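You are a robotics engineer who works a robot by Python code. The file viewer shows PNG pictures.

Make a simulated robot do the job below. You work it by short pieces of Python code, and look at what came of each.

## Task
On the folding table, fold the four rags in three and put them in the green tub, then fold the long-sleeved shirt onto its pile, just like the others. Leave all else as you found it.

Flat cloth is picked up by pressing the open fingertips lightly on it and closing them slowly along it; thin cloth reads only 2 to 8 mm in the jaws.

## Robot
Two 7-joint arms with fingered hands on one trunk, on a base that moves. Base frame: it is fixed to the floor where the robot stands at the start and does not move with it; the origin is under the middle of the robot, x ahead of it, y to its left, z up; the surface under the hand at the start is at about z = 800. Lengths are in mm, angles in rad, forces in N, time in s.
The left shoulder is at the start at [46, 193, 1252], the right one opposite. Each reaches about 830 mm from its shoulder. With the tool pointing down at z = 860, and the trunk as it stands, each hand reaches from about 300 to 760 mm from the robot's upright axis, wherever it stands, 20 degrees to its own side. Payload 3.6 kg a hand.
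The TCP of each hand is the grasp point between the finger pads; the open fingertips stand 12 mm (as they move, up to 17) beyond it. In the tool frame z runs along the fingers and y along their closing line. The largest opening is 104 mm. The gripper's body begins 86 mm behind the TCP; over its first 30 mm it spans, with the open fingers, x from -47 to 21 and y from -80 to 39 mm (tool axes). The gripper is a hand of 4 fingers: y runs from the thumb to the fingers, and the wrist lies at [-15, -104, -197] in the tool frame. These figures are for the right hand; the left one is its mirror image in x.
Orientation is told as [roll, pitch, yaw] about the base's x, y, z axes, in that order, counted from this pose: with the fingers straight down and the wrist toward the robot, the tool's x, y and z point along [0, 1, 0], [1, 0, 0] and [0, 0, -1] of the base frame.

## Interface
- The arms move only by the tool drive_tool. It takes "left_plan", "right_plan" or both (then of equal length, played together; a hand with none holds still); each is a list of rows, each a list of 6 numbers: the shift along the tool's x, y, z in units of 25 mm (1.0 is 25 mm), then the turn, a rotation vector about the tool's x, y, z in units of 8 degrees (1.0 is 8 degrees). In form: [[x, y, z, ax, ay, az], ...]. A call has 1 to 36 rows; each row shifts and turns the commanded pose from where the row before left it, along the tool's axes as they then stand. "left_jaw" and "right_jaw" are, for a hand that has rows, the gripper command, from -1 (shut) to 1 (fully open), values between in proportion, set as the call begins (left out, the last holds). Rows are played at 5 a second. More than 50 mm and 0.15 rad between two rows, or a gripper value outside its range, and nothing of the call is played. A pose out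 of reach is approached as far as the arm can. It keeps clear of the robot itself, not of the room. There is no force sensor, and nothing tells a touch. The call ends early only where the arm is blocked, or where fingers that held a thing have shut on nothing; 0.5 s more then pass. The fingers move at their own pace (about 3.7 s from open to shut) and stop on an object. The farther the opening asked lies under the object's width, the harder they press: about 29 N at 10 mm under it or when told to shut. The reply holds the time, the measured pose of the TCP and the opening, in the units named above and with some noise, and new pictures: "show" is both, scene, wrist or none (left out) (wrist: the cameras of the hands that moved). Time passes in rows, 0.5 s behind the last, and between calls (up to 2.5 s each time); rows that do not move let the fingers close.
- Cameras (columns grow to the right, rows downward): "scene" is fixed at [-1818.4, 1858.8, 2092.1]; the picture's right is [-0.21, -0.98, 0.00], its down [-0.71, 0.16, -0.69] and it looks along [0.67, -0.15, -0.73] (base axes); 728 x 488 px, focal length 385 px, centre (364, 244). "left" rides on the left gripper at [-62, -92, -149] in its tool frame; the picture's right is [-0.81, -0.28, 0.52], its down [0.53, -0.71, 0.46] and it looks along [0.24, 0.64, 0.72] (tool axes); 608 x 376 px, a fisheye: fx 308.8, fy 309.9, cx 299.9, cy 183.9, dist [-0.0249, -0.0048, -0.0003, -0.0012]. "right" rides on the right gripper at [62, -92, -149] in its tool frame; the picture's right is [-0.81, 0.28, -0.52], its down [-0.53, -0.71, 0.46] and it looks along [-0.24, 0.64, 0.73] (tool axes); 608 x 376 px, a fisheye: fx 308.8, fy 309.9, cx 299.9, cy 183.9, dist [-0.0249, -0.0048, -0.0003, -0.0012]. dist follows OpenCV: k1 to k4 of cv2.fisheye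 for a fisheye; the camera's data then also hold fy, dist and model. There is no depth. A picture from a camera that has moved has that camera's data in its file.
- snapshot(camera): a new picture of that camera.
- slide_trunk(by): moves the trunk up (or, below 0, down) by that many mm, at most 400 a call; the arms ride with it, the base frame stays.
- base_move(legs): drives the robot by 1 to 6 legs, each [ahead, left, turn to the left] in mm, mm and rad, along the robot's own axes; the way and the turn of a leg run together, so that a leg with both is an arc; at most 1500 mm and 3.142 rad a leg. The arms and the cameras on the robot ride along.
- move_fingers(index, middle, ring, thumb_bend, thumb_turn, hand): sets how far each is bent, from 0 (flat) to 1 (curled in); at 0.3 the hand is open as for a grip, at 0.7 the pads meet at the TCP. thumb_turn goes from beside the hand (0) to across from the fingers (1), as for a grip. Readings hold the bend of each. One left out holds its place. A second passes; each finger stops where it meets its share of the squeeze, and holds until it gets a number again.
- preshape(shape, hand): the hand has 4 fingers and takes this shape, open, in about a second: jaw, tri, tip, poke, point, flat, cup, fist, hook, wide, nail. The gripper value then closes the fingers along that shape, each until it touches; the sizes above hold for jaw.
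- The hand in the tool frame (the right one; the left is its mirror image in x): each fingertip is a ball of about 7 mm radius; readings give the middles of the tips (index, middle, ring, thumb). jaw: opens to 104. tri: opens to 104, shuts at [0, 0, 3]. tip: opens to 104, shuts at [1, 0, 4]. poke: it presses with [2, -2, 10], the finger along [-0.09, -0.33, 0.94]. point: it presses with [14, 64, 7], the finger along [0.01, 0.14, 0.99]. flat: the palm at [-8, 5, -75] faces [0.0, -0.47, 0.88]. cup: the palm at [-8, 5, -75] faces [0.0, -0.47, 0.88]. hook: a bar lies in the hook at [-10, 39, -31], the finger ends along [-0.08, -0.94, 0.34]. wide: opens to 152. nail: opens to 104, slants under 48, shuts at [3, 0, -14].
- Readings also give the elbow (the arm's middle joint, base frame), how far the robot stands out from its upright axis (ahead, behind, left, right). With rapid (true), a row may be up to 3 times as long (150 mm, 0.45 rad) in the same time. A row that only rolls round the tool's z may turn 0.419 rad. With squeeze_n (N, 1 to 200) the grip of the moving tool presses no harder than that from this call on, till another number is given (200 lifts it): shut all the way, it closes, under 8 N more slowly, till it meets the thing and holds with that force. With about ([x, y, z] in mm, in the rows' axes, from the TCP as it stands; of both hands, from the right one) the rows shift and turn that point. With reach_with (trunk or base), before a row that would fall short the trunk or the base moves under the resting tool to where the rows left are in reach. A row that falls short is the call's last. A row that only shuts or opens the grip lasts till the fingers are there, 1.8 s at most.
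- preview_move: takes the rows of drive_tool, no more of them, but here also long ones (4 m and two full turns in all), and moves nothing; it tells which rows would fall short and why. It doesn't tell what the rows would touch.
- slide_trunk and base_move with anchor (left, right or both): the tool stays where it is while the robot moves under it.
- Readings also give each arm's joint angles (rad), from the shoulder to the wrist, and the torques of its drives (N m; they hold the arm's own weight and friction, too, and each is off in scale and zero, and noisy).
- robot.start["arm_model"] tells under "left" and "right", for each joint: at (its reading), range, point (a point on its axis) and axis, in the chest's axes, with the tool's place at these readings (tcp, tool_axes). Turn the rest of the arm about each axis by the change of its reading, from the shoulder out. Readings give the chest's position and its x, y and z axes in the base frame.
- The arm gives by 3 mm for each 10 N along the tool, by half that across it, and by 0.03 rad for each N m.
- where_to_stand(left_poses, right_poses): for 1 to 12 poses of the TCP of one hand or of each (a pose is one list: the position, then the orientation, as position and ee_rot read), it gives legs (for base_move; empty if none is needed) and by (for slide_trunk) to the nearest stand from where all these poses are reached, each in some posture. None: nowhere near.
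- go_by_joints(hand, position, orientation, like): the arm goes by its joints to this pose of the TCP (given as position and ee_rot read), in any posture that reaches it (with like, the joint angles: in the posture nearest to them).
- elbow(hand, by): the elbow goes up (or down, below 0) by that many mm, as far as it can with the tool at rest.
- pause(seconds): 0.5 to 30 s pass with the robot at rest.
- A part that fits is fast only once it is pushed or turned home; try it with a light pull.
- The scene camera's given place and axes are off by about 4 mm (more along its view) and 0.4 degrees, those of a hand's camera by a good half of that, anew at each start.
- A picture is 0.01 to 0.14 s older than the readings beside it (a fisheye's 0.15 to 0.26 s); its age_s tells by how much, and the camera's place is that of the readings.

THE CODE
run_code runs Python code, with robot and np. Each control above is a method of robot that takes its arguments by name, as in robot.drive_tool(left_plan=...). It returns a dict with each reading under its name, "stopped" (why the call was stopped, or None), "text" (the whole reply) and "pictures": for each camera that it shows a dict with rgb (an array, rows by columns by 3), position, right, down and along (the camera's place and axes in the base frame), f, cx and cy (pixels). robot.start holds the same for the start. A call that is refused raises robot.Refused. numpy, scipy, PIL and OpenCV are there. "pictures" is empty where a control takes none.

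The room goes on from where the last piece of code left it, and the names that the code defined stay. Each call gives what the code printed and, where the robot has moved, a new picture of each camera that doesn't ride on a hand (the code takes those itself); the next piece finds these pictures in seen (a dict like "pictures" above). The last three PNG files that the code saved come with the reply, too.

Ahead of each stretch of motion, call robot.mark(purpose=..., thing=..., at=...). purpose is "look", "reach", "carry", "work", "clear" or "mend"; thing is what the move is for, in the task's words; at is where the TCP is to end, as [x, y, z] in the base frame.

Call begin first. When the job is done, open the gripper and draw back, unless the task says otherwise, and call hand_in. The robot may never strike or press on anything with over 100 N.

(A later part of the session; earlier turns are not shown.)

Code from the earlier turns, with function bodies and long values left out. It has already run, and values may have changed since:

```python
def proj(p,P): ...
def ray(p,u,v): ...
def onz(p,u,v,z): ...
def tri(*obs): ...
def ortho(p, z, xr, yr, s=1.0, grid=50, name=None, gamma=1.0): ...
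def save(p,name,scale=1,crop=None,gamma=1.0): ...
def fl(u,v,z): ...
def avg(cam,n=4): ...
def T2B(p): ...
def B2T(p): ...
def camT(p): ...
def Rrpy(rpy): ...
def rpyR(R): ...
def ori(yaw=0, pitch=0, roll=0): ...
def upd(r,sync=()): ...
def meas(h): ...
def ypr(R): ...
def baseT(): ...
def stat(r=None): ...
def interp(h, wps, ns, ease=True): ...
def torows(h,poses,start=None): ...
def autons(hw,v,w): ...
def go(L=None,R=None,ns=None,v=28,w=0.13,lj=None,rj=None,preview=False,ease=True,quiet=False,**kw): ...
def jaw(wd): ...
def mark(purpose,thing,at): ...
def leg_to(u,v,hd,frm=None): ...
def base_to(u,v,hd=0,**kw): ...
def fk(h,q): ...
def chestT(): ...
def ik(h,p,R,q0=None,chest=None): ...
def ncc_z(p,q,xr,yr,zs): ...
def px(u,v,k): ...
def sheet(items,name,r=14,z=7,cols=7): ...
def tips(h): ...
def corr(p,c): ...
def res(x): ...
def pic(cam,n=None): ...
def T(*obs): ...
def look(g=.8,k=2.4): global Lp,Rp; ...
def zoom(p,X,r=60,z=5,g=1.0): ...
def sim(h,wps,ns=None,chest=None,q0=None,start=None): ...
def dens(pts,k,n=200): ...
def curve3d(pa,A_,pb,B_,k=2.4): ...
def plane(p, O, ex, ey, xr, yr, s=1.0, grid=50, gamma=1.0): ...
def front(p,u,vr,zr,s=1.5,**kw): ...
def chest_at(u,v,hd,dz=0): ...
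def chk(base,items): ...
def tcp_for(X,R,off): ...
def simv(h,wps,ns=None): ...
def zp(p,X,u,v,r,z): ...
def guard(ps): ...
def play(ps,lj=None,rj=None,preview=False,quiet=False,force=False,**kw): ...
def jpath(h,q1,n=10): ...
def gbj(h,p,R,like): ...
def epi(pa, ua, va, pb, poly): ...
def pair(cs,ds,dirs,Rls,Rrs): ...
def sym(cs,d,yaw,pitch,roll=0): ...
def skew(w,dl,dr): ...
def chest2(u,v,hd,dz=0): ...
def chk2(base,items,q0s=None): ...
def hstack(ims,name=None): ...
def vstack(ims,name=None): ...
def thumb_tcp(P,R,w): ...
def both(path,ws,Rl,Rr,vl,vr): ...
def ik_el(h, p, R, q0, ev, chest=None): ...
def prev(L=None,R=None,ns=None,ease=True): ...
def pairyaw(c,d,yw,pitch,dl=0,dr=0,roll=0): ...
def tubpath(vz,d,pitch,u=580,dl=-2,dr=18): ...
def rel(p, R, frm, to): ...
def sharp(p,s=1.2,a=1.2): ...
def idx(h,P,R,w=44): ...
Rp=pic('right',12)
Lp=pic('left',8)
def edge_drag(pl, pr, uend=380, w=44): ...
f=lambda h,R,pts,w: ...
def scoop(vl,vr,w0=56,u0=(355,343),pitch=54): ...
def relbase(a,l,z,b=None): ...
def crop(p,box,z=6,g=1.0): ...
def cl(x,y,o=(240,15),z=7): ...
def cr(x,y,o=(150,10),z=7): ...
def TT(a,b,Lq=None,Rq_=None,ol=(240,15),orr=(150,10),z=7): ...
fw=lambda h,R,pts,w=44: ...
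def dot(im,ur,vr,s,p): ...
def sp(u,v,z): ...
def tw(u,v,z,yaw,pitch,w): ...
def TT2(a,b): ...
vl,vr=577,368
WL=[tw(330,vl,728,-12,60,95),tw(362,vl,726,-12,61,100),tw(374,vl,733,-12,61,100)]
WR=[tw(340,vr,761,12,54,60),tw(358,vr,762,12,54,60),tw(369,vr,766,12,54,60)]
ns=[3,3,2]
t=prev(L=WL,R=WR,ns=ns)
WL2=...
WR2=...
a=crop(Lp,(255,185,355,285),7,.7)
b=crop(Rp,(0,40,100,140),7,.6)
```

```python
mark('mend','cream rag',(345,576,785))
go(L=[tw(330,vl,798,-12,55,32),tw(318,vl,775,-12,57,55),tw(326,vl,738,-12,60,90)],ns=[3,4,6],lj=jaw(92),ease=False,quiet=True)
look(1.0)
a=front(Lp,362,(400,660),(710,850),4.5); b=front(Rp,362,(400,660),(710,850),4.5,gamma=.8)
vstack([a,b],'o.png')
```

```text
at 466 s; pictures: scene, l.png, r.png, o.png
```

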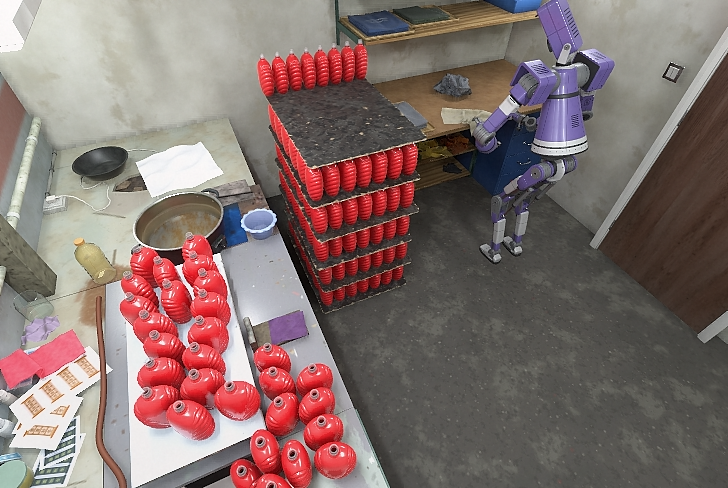

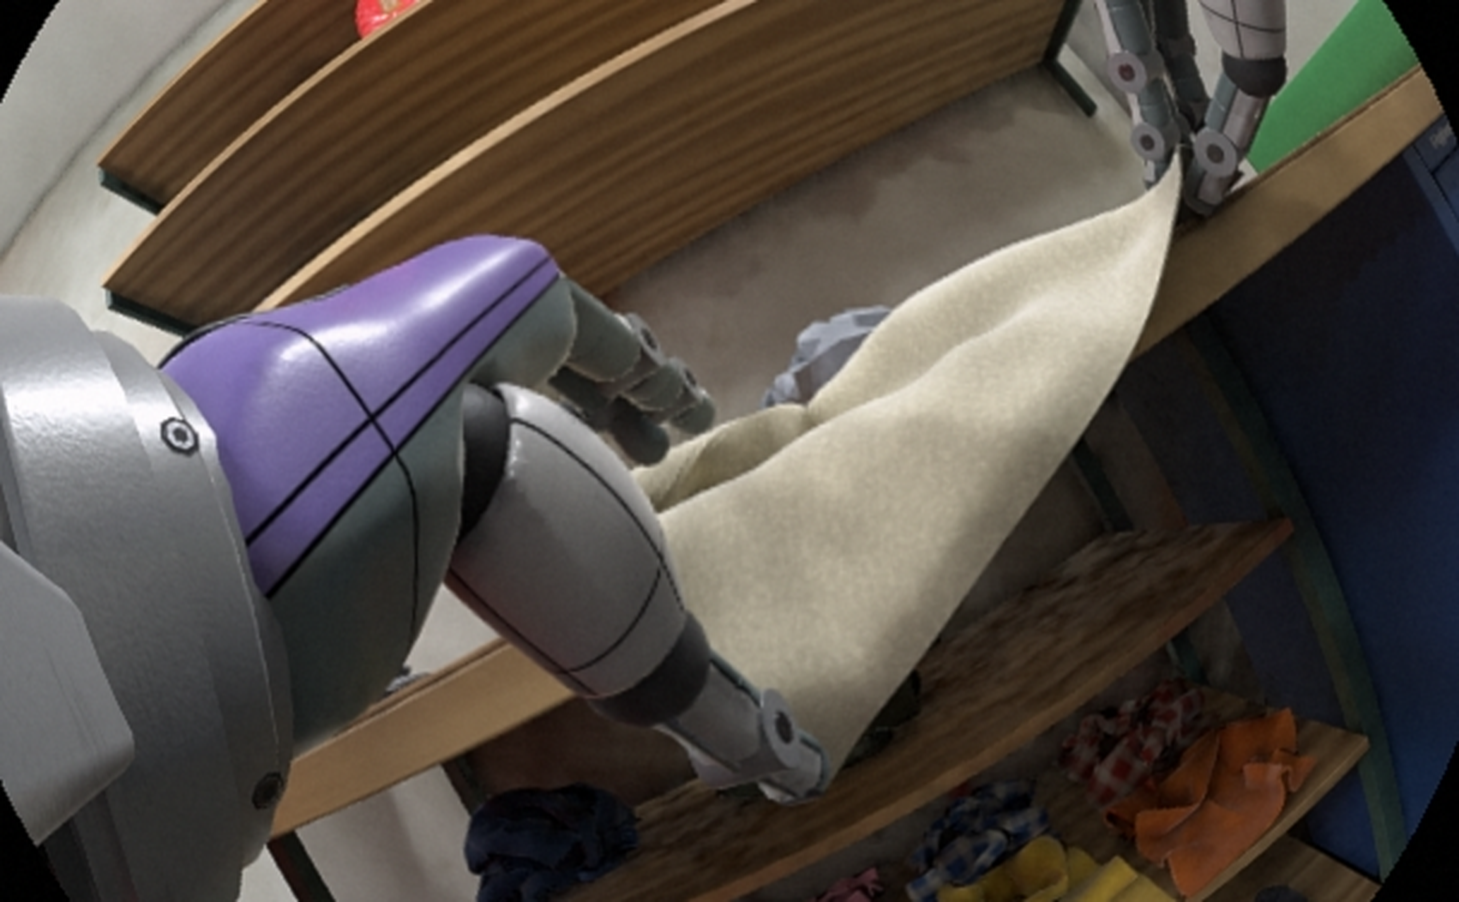

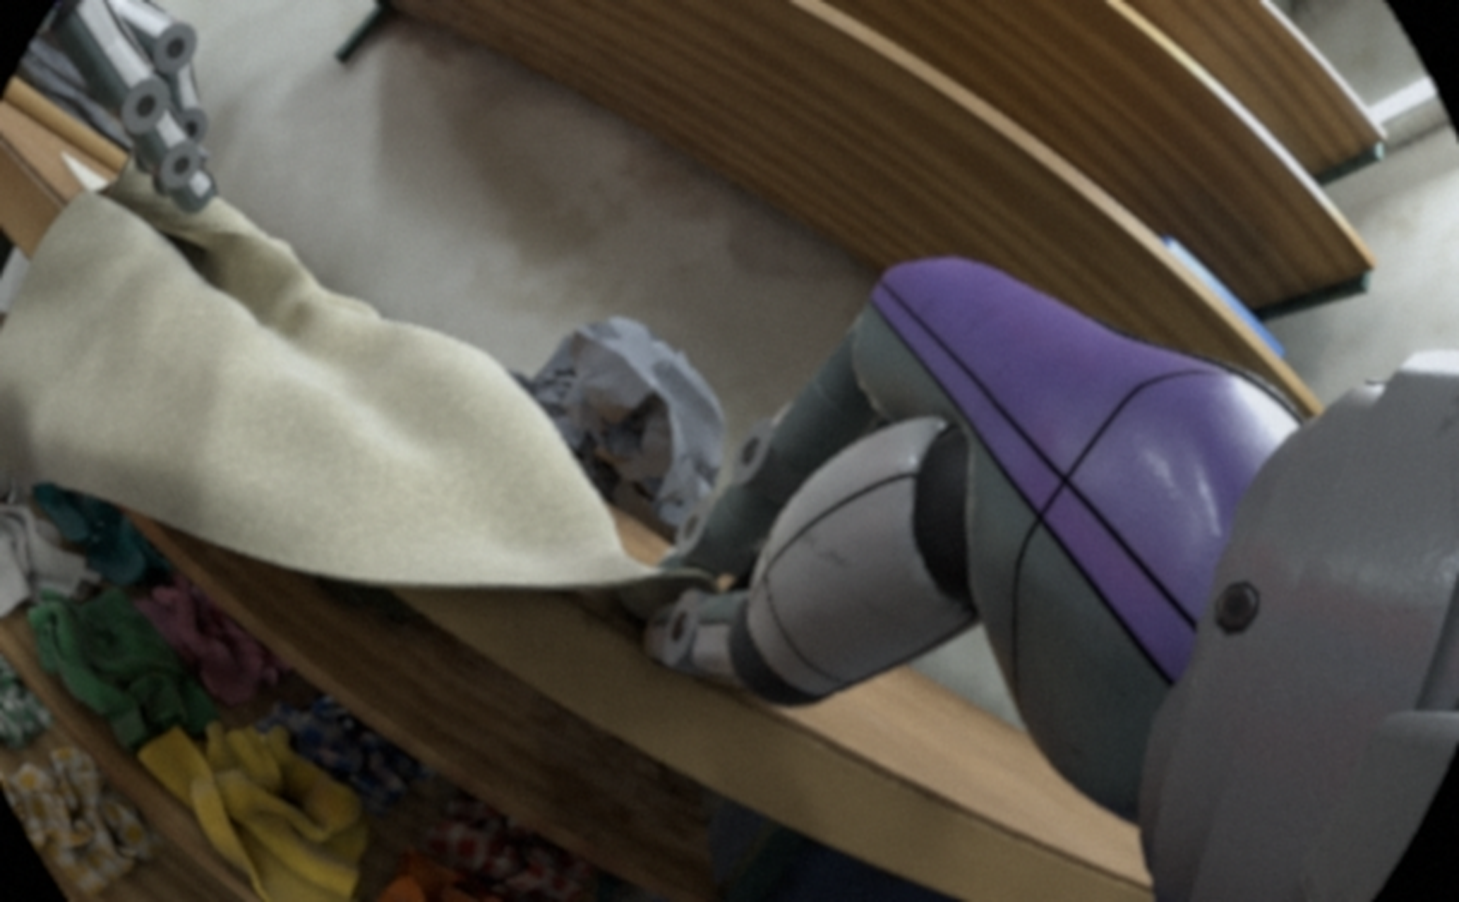

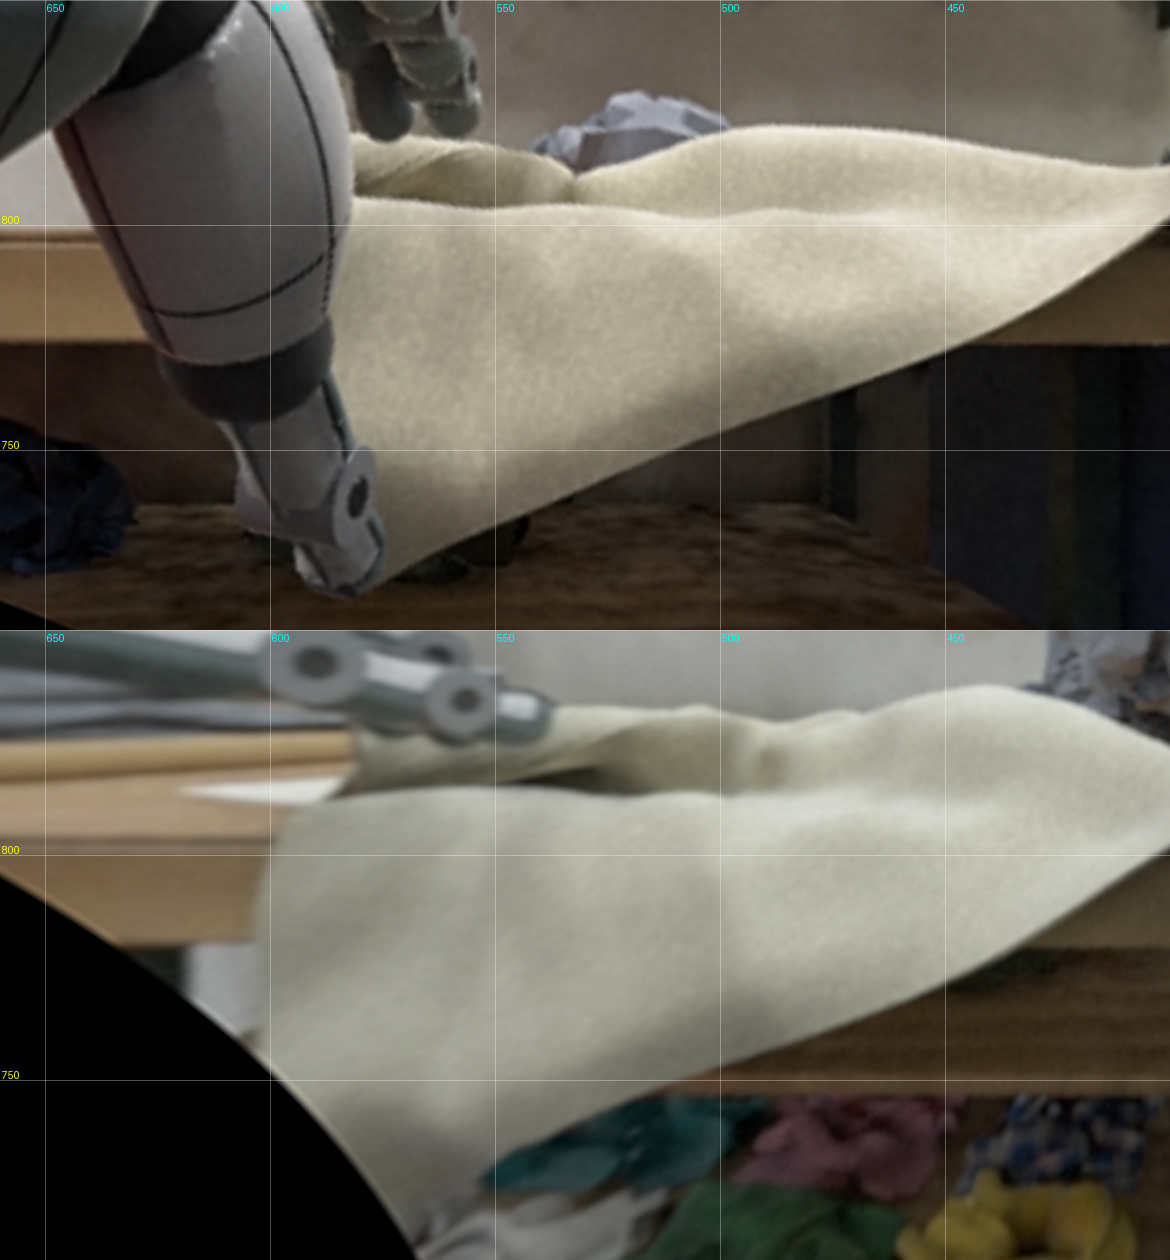

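```python
mark('mend','cream rag',(415,578,770))
R5=ori(-12,50,0)
W=fw('left',R5,[(384,570,825),(389,570,804.5),(447,571,804.5),(440,570,824)],80)
ns=[3,2,6,2]
t=prev(L=W,ns=ns); print(t[:50]); sim('left',W,ns)
if t.startswith('every'):
    go(L=W,ns=ns,lj=jaw(80))
print(tips('left'))
look(1.0)
a=front(Lp,362,(400,660),(710,850),4.5); b=front(Rp,362,(400,660),(710,850),4.5,gamma=.8)
vstack([a,b],'o.png')
```

```text
every row is in reach
left fingertips at the last 
left maxerr 0.0 q [ 0.68  0.62 -1.25  1.46 -1.42 -0.84  2.23] elbow [  46.  827. 1000.] v range 814.0 845.0 zmin 989.0 wrist [252. 631. 834.]
left [408.9 582.6 789.5] ypr [-11.9  49.9   0. ] err [-0.1 -0.1 -0.7] w 78.6 elbow [ 44. 825. 999.] q [ 0.67  0.61 -1.24  1.46 -1.42 -0.83  2.24]
right [380.  367.8 817.2] ypr [12.3 54.2 -0.1] err [-0.2 -0.9 -0.6] w 0.0 elbow [ -9. 123. 987.] q [ 0.44  0.61 -0.98  1.59 -1.62 -0.76  2.22]
t 469.2 base [-9.98170e+01  4.80327e+02  2.00000e-03] chest [ -73.  477. 1259.]
[[440.3936679  569.68727485 823.31230307]
 [444.40154736 586.4207847  822.64405888]
 [444.69574075 603.21892924 824.78550473]
 [380.90793372 588.31064658 750.70818848]]
at 469 s; pictures: scene, l.png, r.png, o.png
```

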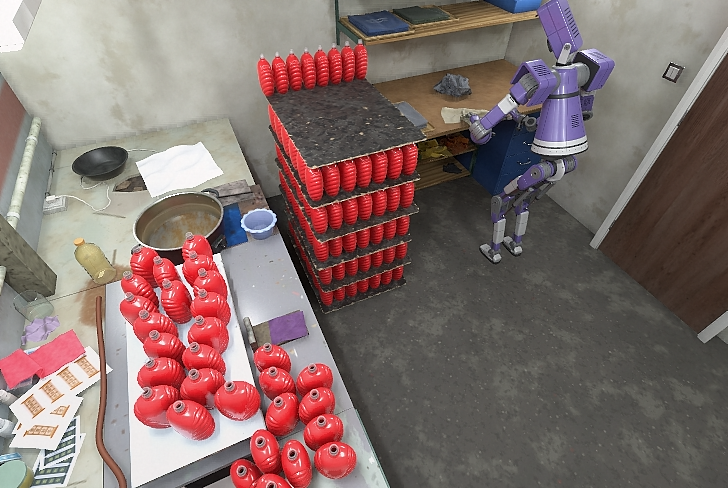

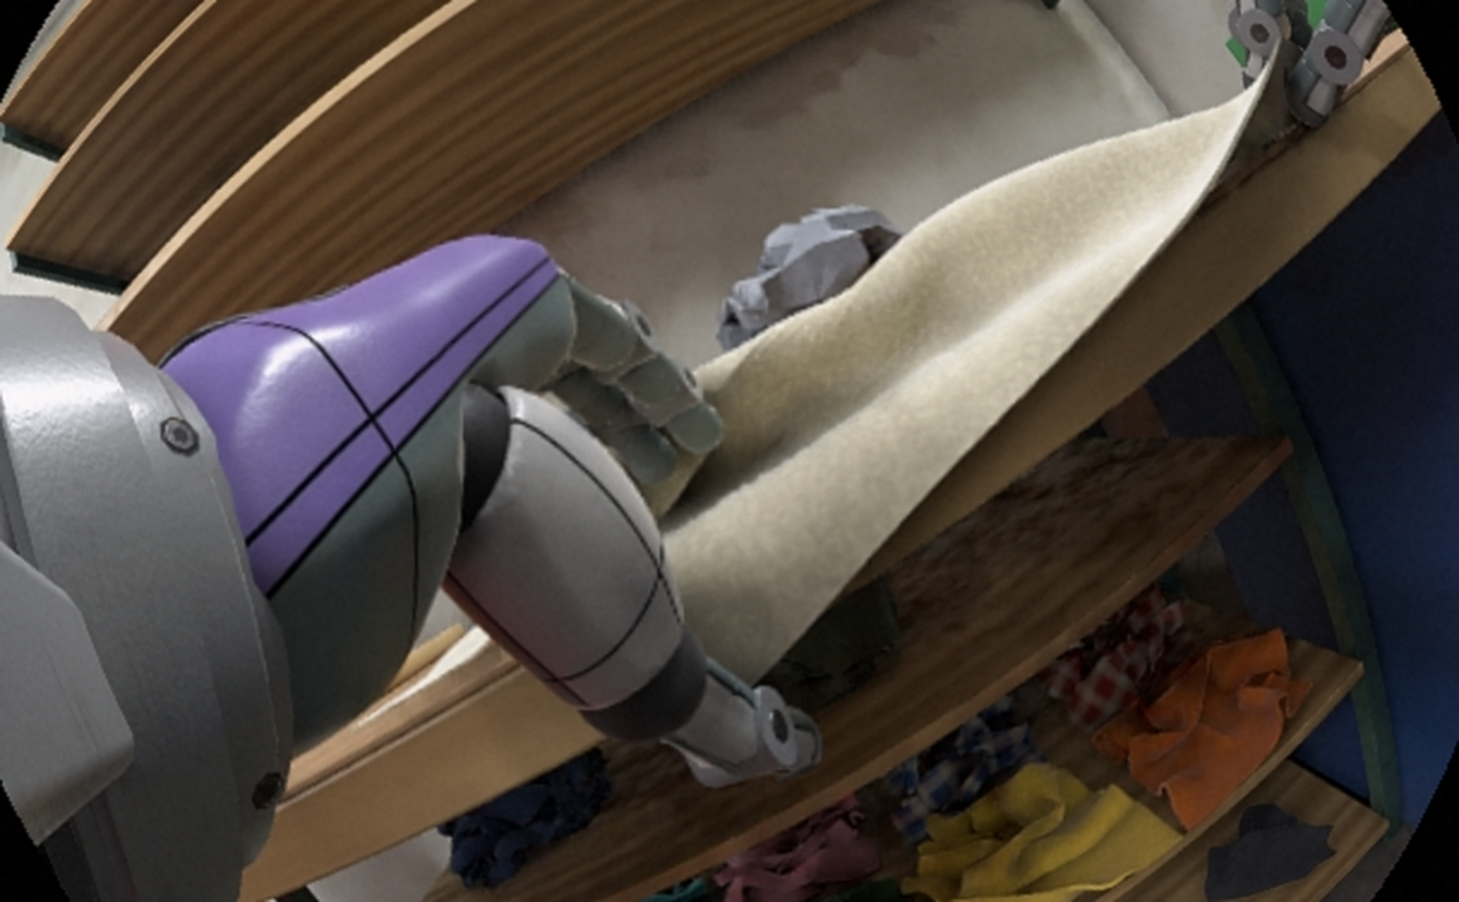

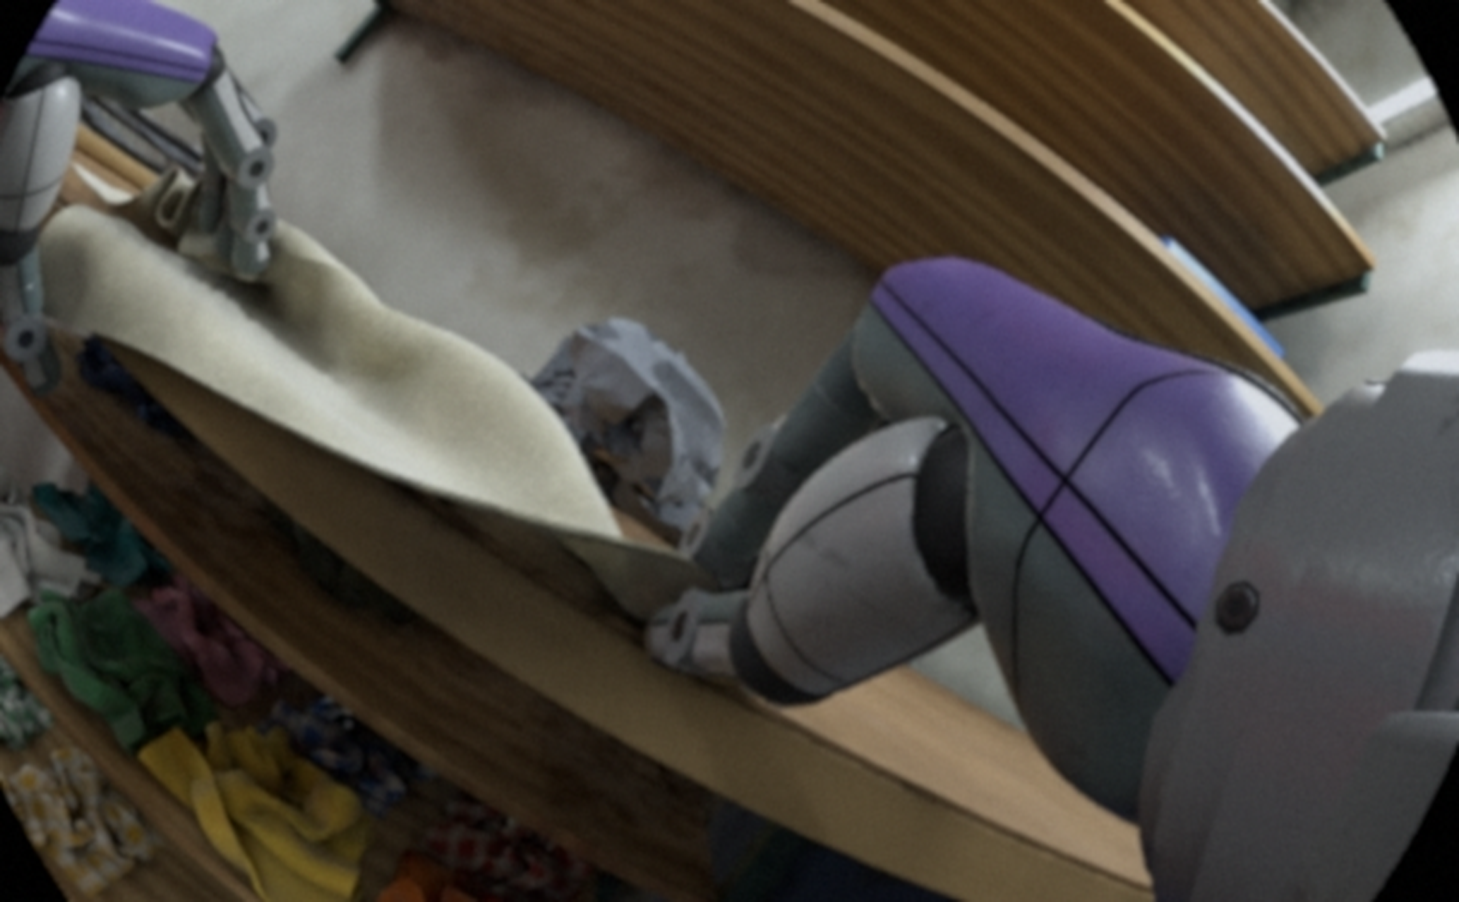

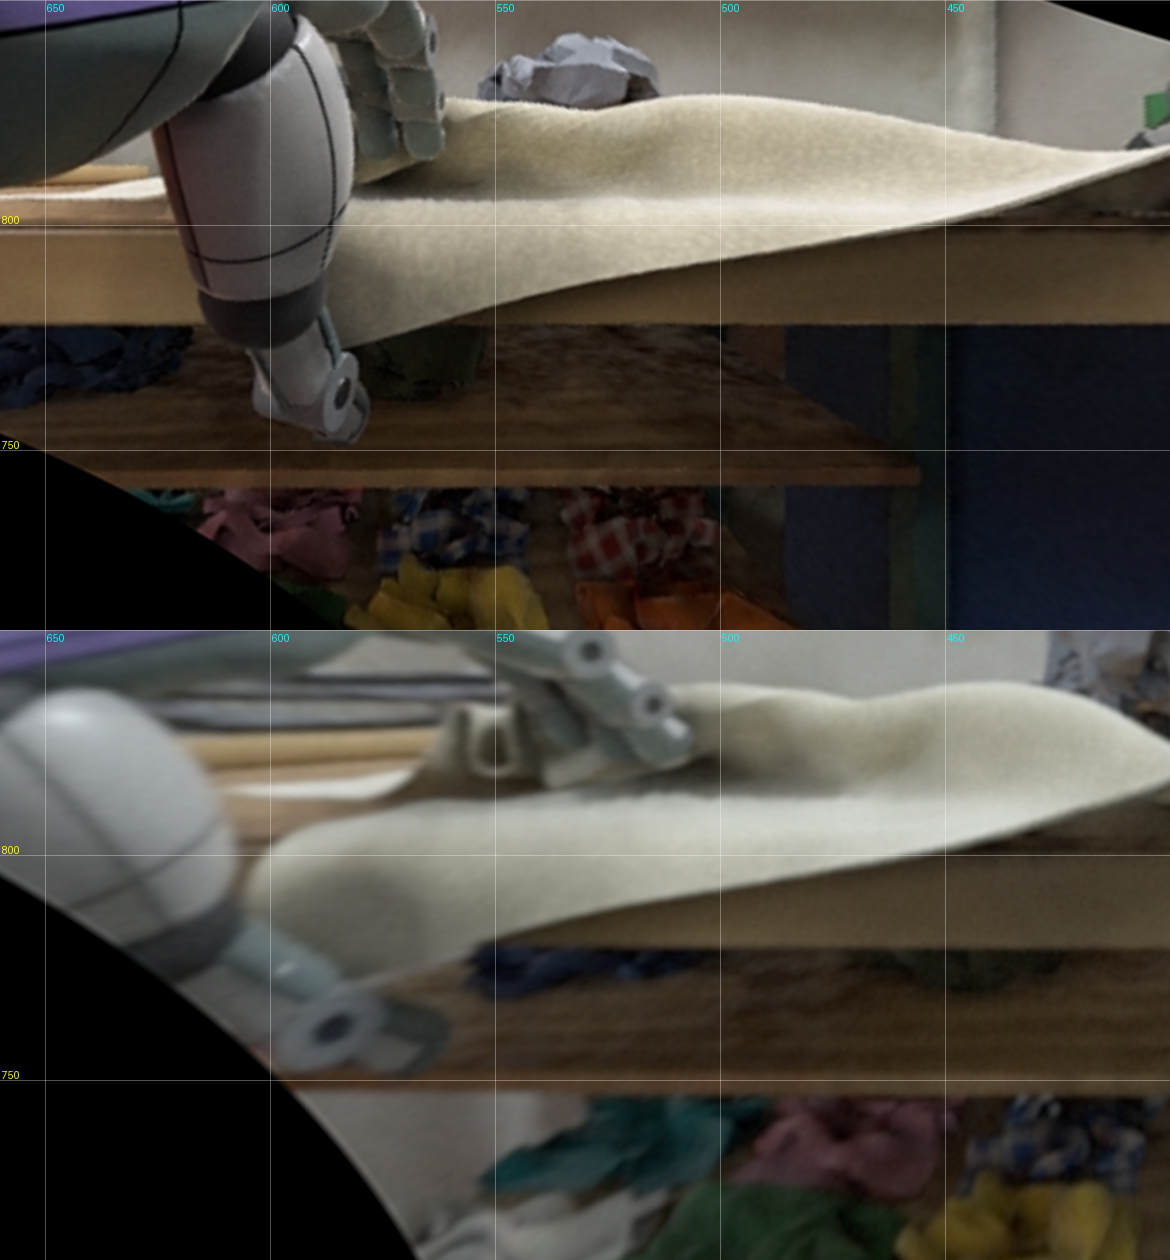

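```python
vl=582
mark('reach','cream rag',(378,581,817))
W=[tw(376,585,757,-12,54,68),tw(372,vl,773,-12,56,57),tw(370,vl,785,-12,56,46),tw(370,vl,798,-12,56,35),tw(372,vl,806,-12,56,23),tw(374,vl,809,-12,55,12),tw(374,vl,809,-12,54,2)]
go(L=W,ns=[2,2,2,2,2,2,3],lj=-1,squeeze_n=15,ease=False)
look(1.0)
```

```text
left [377.5 581.7 817.3] ypr [-11.8  54.   -0.1] err [ 0.3  0.4 -0.5] w 0.0 elbow [  28.  843. 1005.] q [ 0.62  0.68 -1.26  1.6  -1.46 -0.94  2.2 ]
right [379.8 367.8 817.2] ypr [12.3 54.1 -0.1] err [-0.4 -0.9 -0.6] w 0.0 elbow [ -9. 123. 987.] q [ 0.44  0.62 -0.98  1.6  -1.62 -0.76  2.22]
t 472.7 base [-9.98170e+01  4.80327e+02  2.00000e-03] chest [ -73.  477. 1259.]
at 473 s; pictures: scene, l.png, r.png
```

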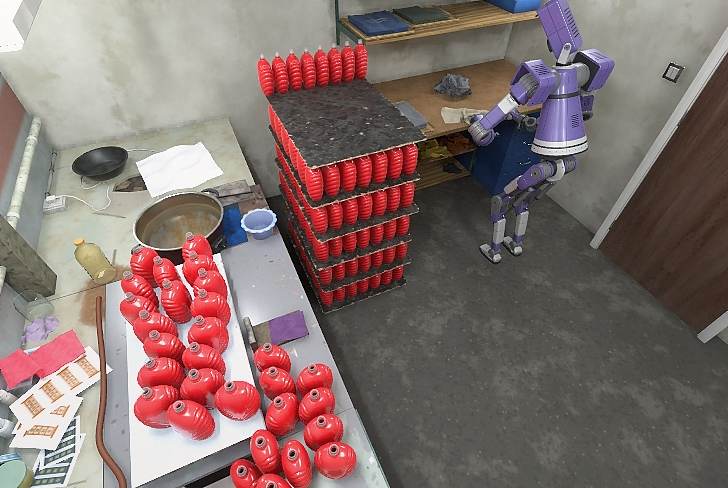

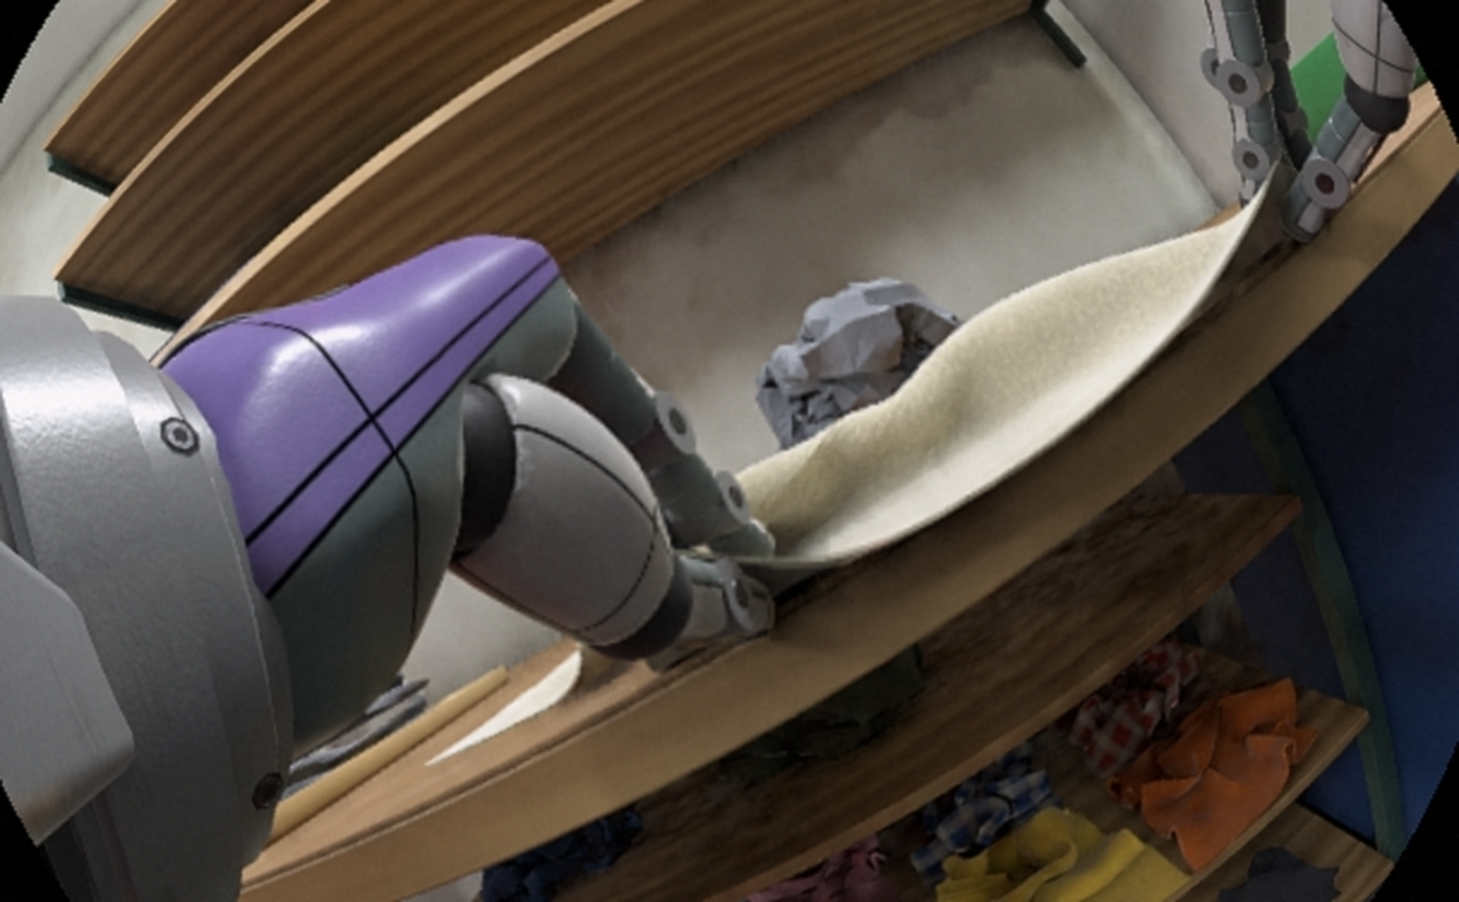

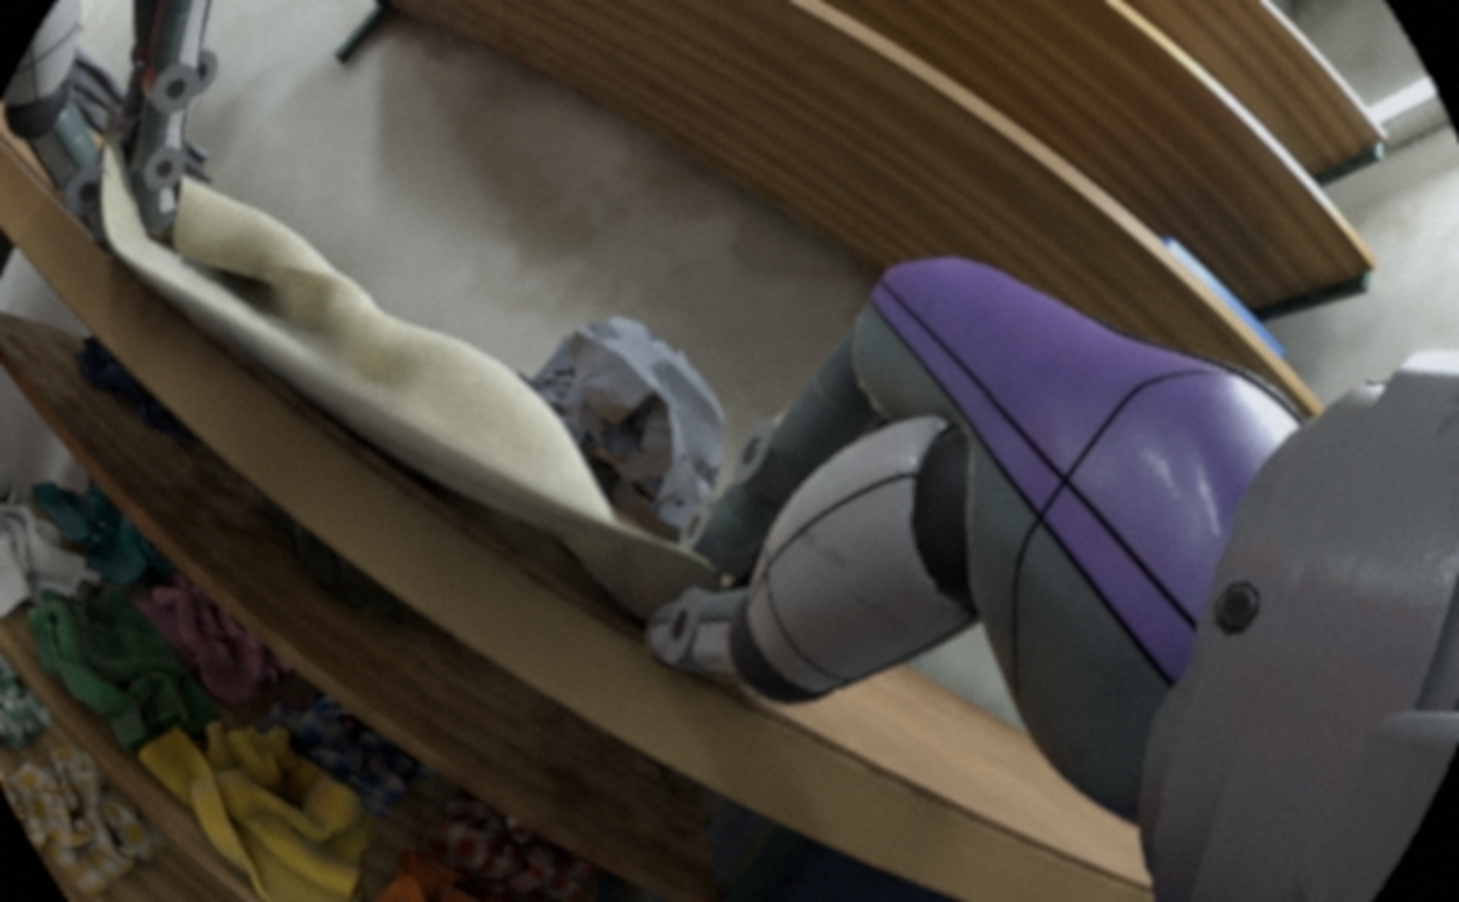

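```python
vc=476
WL,WR=sym([(412,475,890),(468,476,1070),(494,vc,1232)],[214,215,216],[12,10,8],[42,22,12],[0,3,5])
ns=[4,7,7]
t=prev(L=WL,R=WR,ns=ns); print(t[:60]); sim('left',WL,ns); sim('right',WR,ns)
if t.startswith('every'):
    mark('work','cream rag',(494,vc,1232))
    go(L=WL,R=WR,ns=ns)
look(1.0); Sp=pic('scene')
a=front(Lp,490,(280,660),(780,1280),1.6); b=front(Rp,490,(280,660),(780,1280),1.6,gamma=.8); c=front(Sp,490,(280,660),(780,1280),1.6,gamma=.8)
hstack([a,b,c],'o.png')
```

```text
every row is in reach
left fingertips at the last pose, as n
left maxerr 0.0 q [ 1.88  0.66 -1.04  1.71  1.03 -1.44  0.82] elbow [ 209.  840. 1260.] v range 840.0 890.0 zmin 1011.0 wrist [ 398.  626. 1365.]
right maxerr 0.0 q [ 1.78  0.6  -0.89  1.71  0.95 -1.53  0.76] elbow [ 216.  126. 1236.] v range 70.0 126.0 zmin 990.0 wrist [ 398.  326. 1365.]
left [ 494.3  584.2 1231.2] ypr [-8.2 11.9 -5.2] err [ 0.3  0.2 -0.8] w 0.0 elbow [ 212.  837. 1251.] q [ 1.84  0.64 -0.99  1.71  1.   -1.47  0.8 ]
right [ 493.1  367.1 1231.3] ypr [ 8.3 12.2  4.9] err [-0.9 -0.9 -0.7] w 0.0 elbow [ 216.  128. 1228.] q [ 1.75  0.59 -0.85  1.72  0.92 -1.55  0.74]
t 477.4 base [-9.98170e+01  4.80327e+02  2.00000e-03] chest [ -73.  477. 1259.]
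at 479 s; pictures: scene, l.png, r.png, o.png
```

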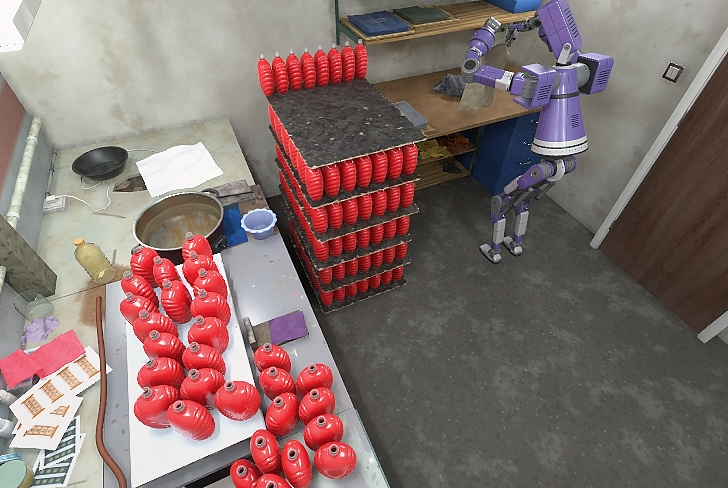

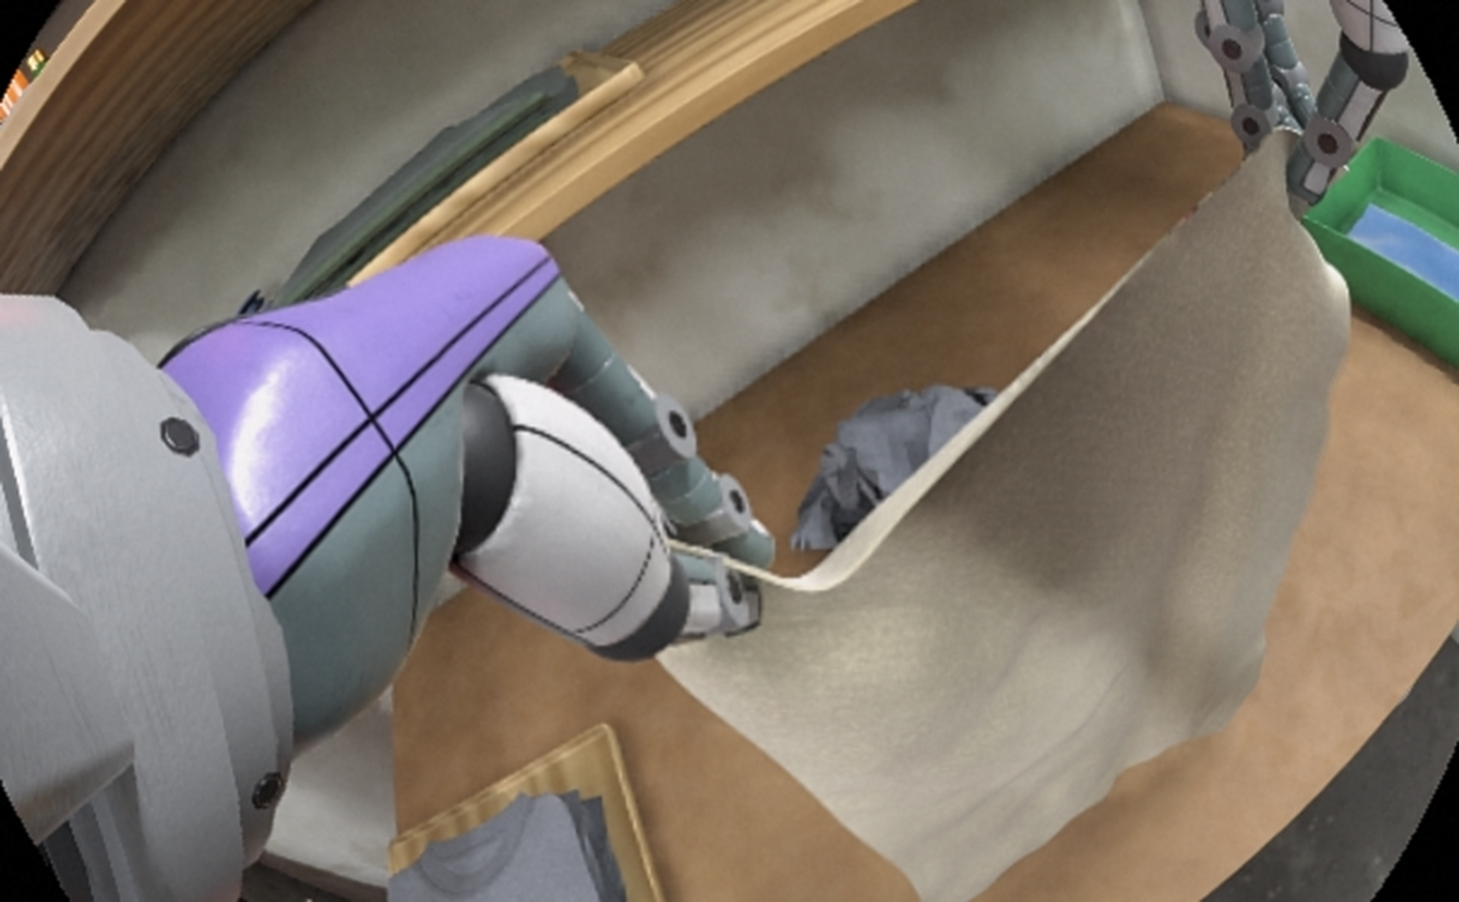

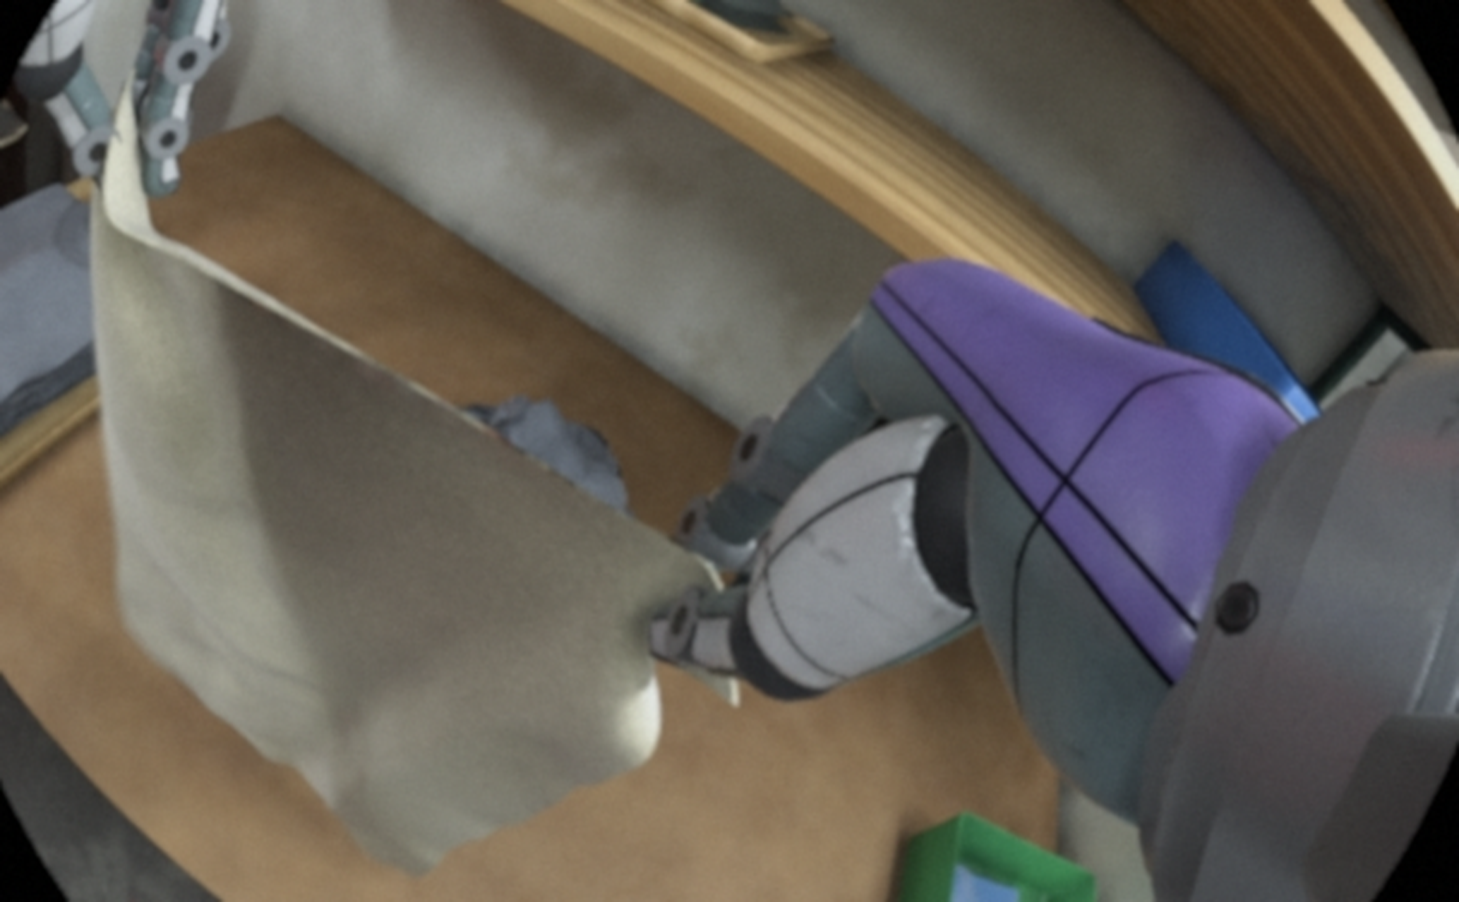

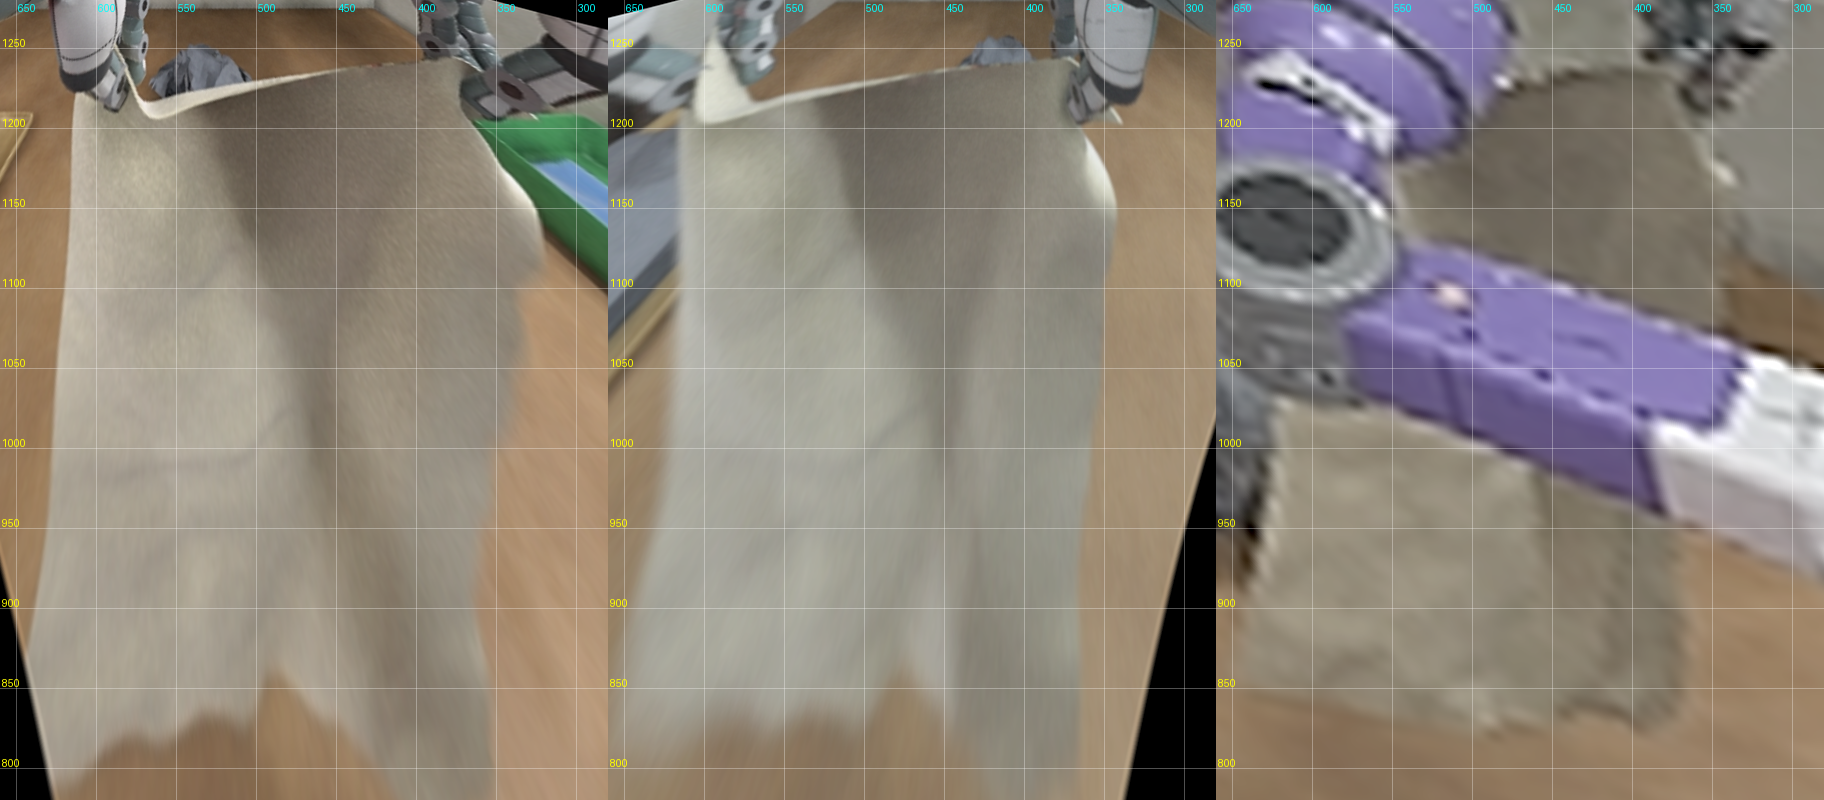

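```python
hl=sp(490,645,848); hr=sp(490,378,832)
print('L',T((Rp,122,628,2.4),(Sp,*hl,1)))
print('R',T((Lp,1232,722,2.4),(Rp,425,873,2.4)), T((Lp,1232,722,2.4),(Sp,*hr,1)), T((Rp,425,873,2.4),(Sp,*hr,1)))
print('notch',T((Lp,1118,775,2.4),(Rp,293,768,2.4)))
print('bulge',T((Lp,1345,285,2.4),(Rp,660,720,2.4)))
hstack([crop(Sp,(445,20,525,120),8,.7),crop(Rp,(230,210,330,340),6,.7),crop(Lp,(500,30,600,160),6,.8)],'o.png')
```

```text
L (array([484.8, 644.9, 847.9]), [3.8, 3.8])
R (array([509.4, 359.4, 693.5]), [10.7, 10.7]) (array([465.8, 404.2, 848.7]), [2.5, 2.5]) (array([493.3, 369. , 827.1]), [4.3, 4.3])
notch (array([501.5, 485.8, 810.7]), [0.3, 0.3])
bulge (array([ 481.7,  351.7, 1178.1]), [6.1, 6.1])
at 479 s; pictures: o.png
```

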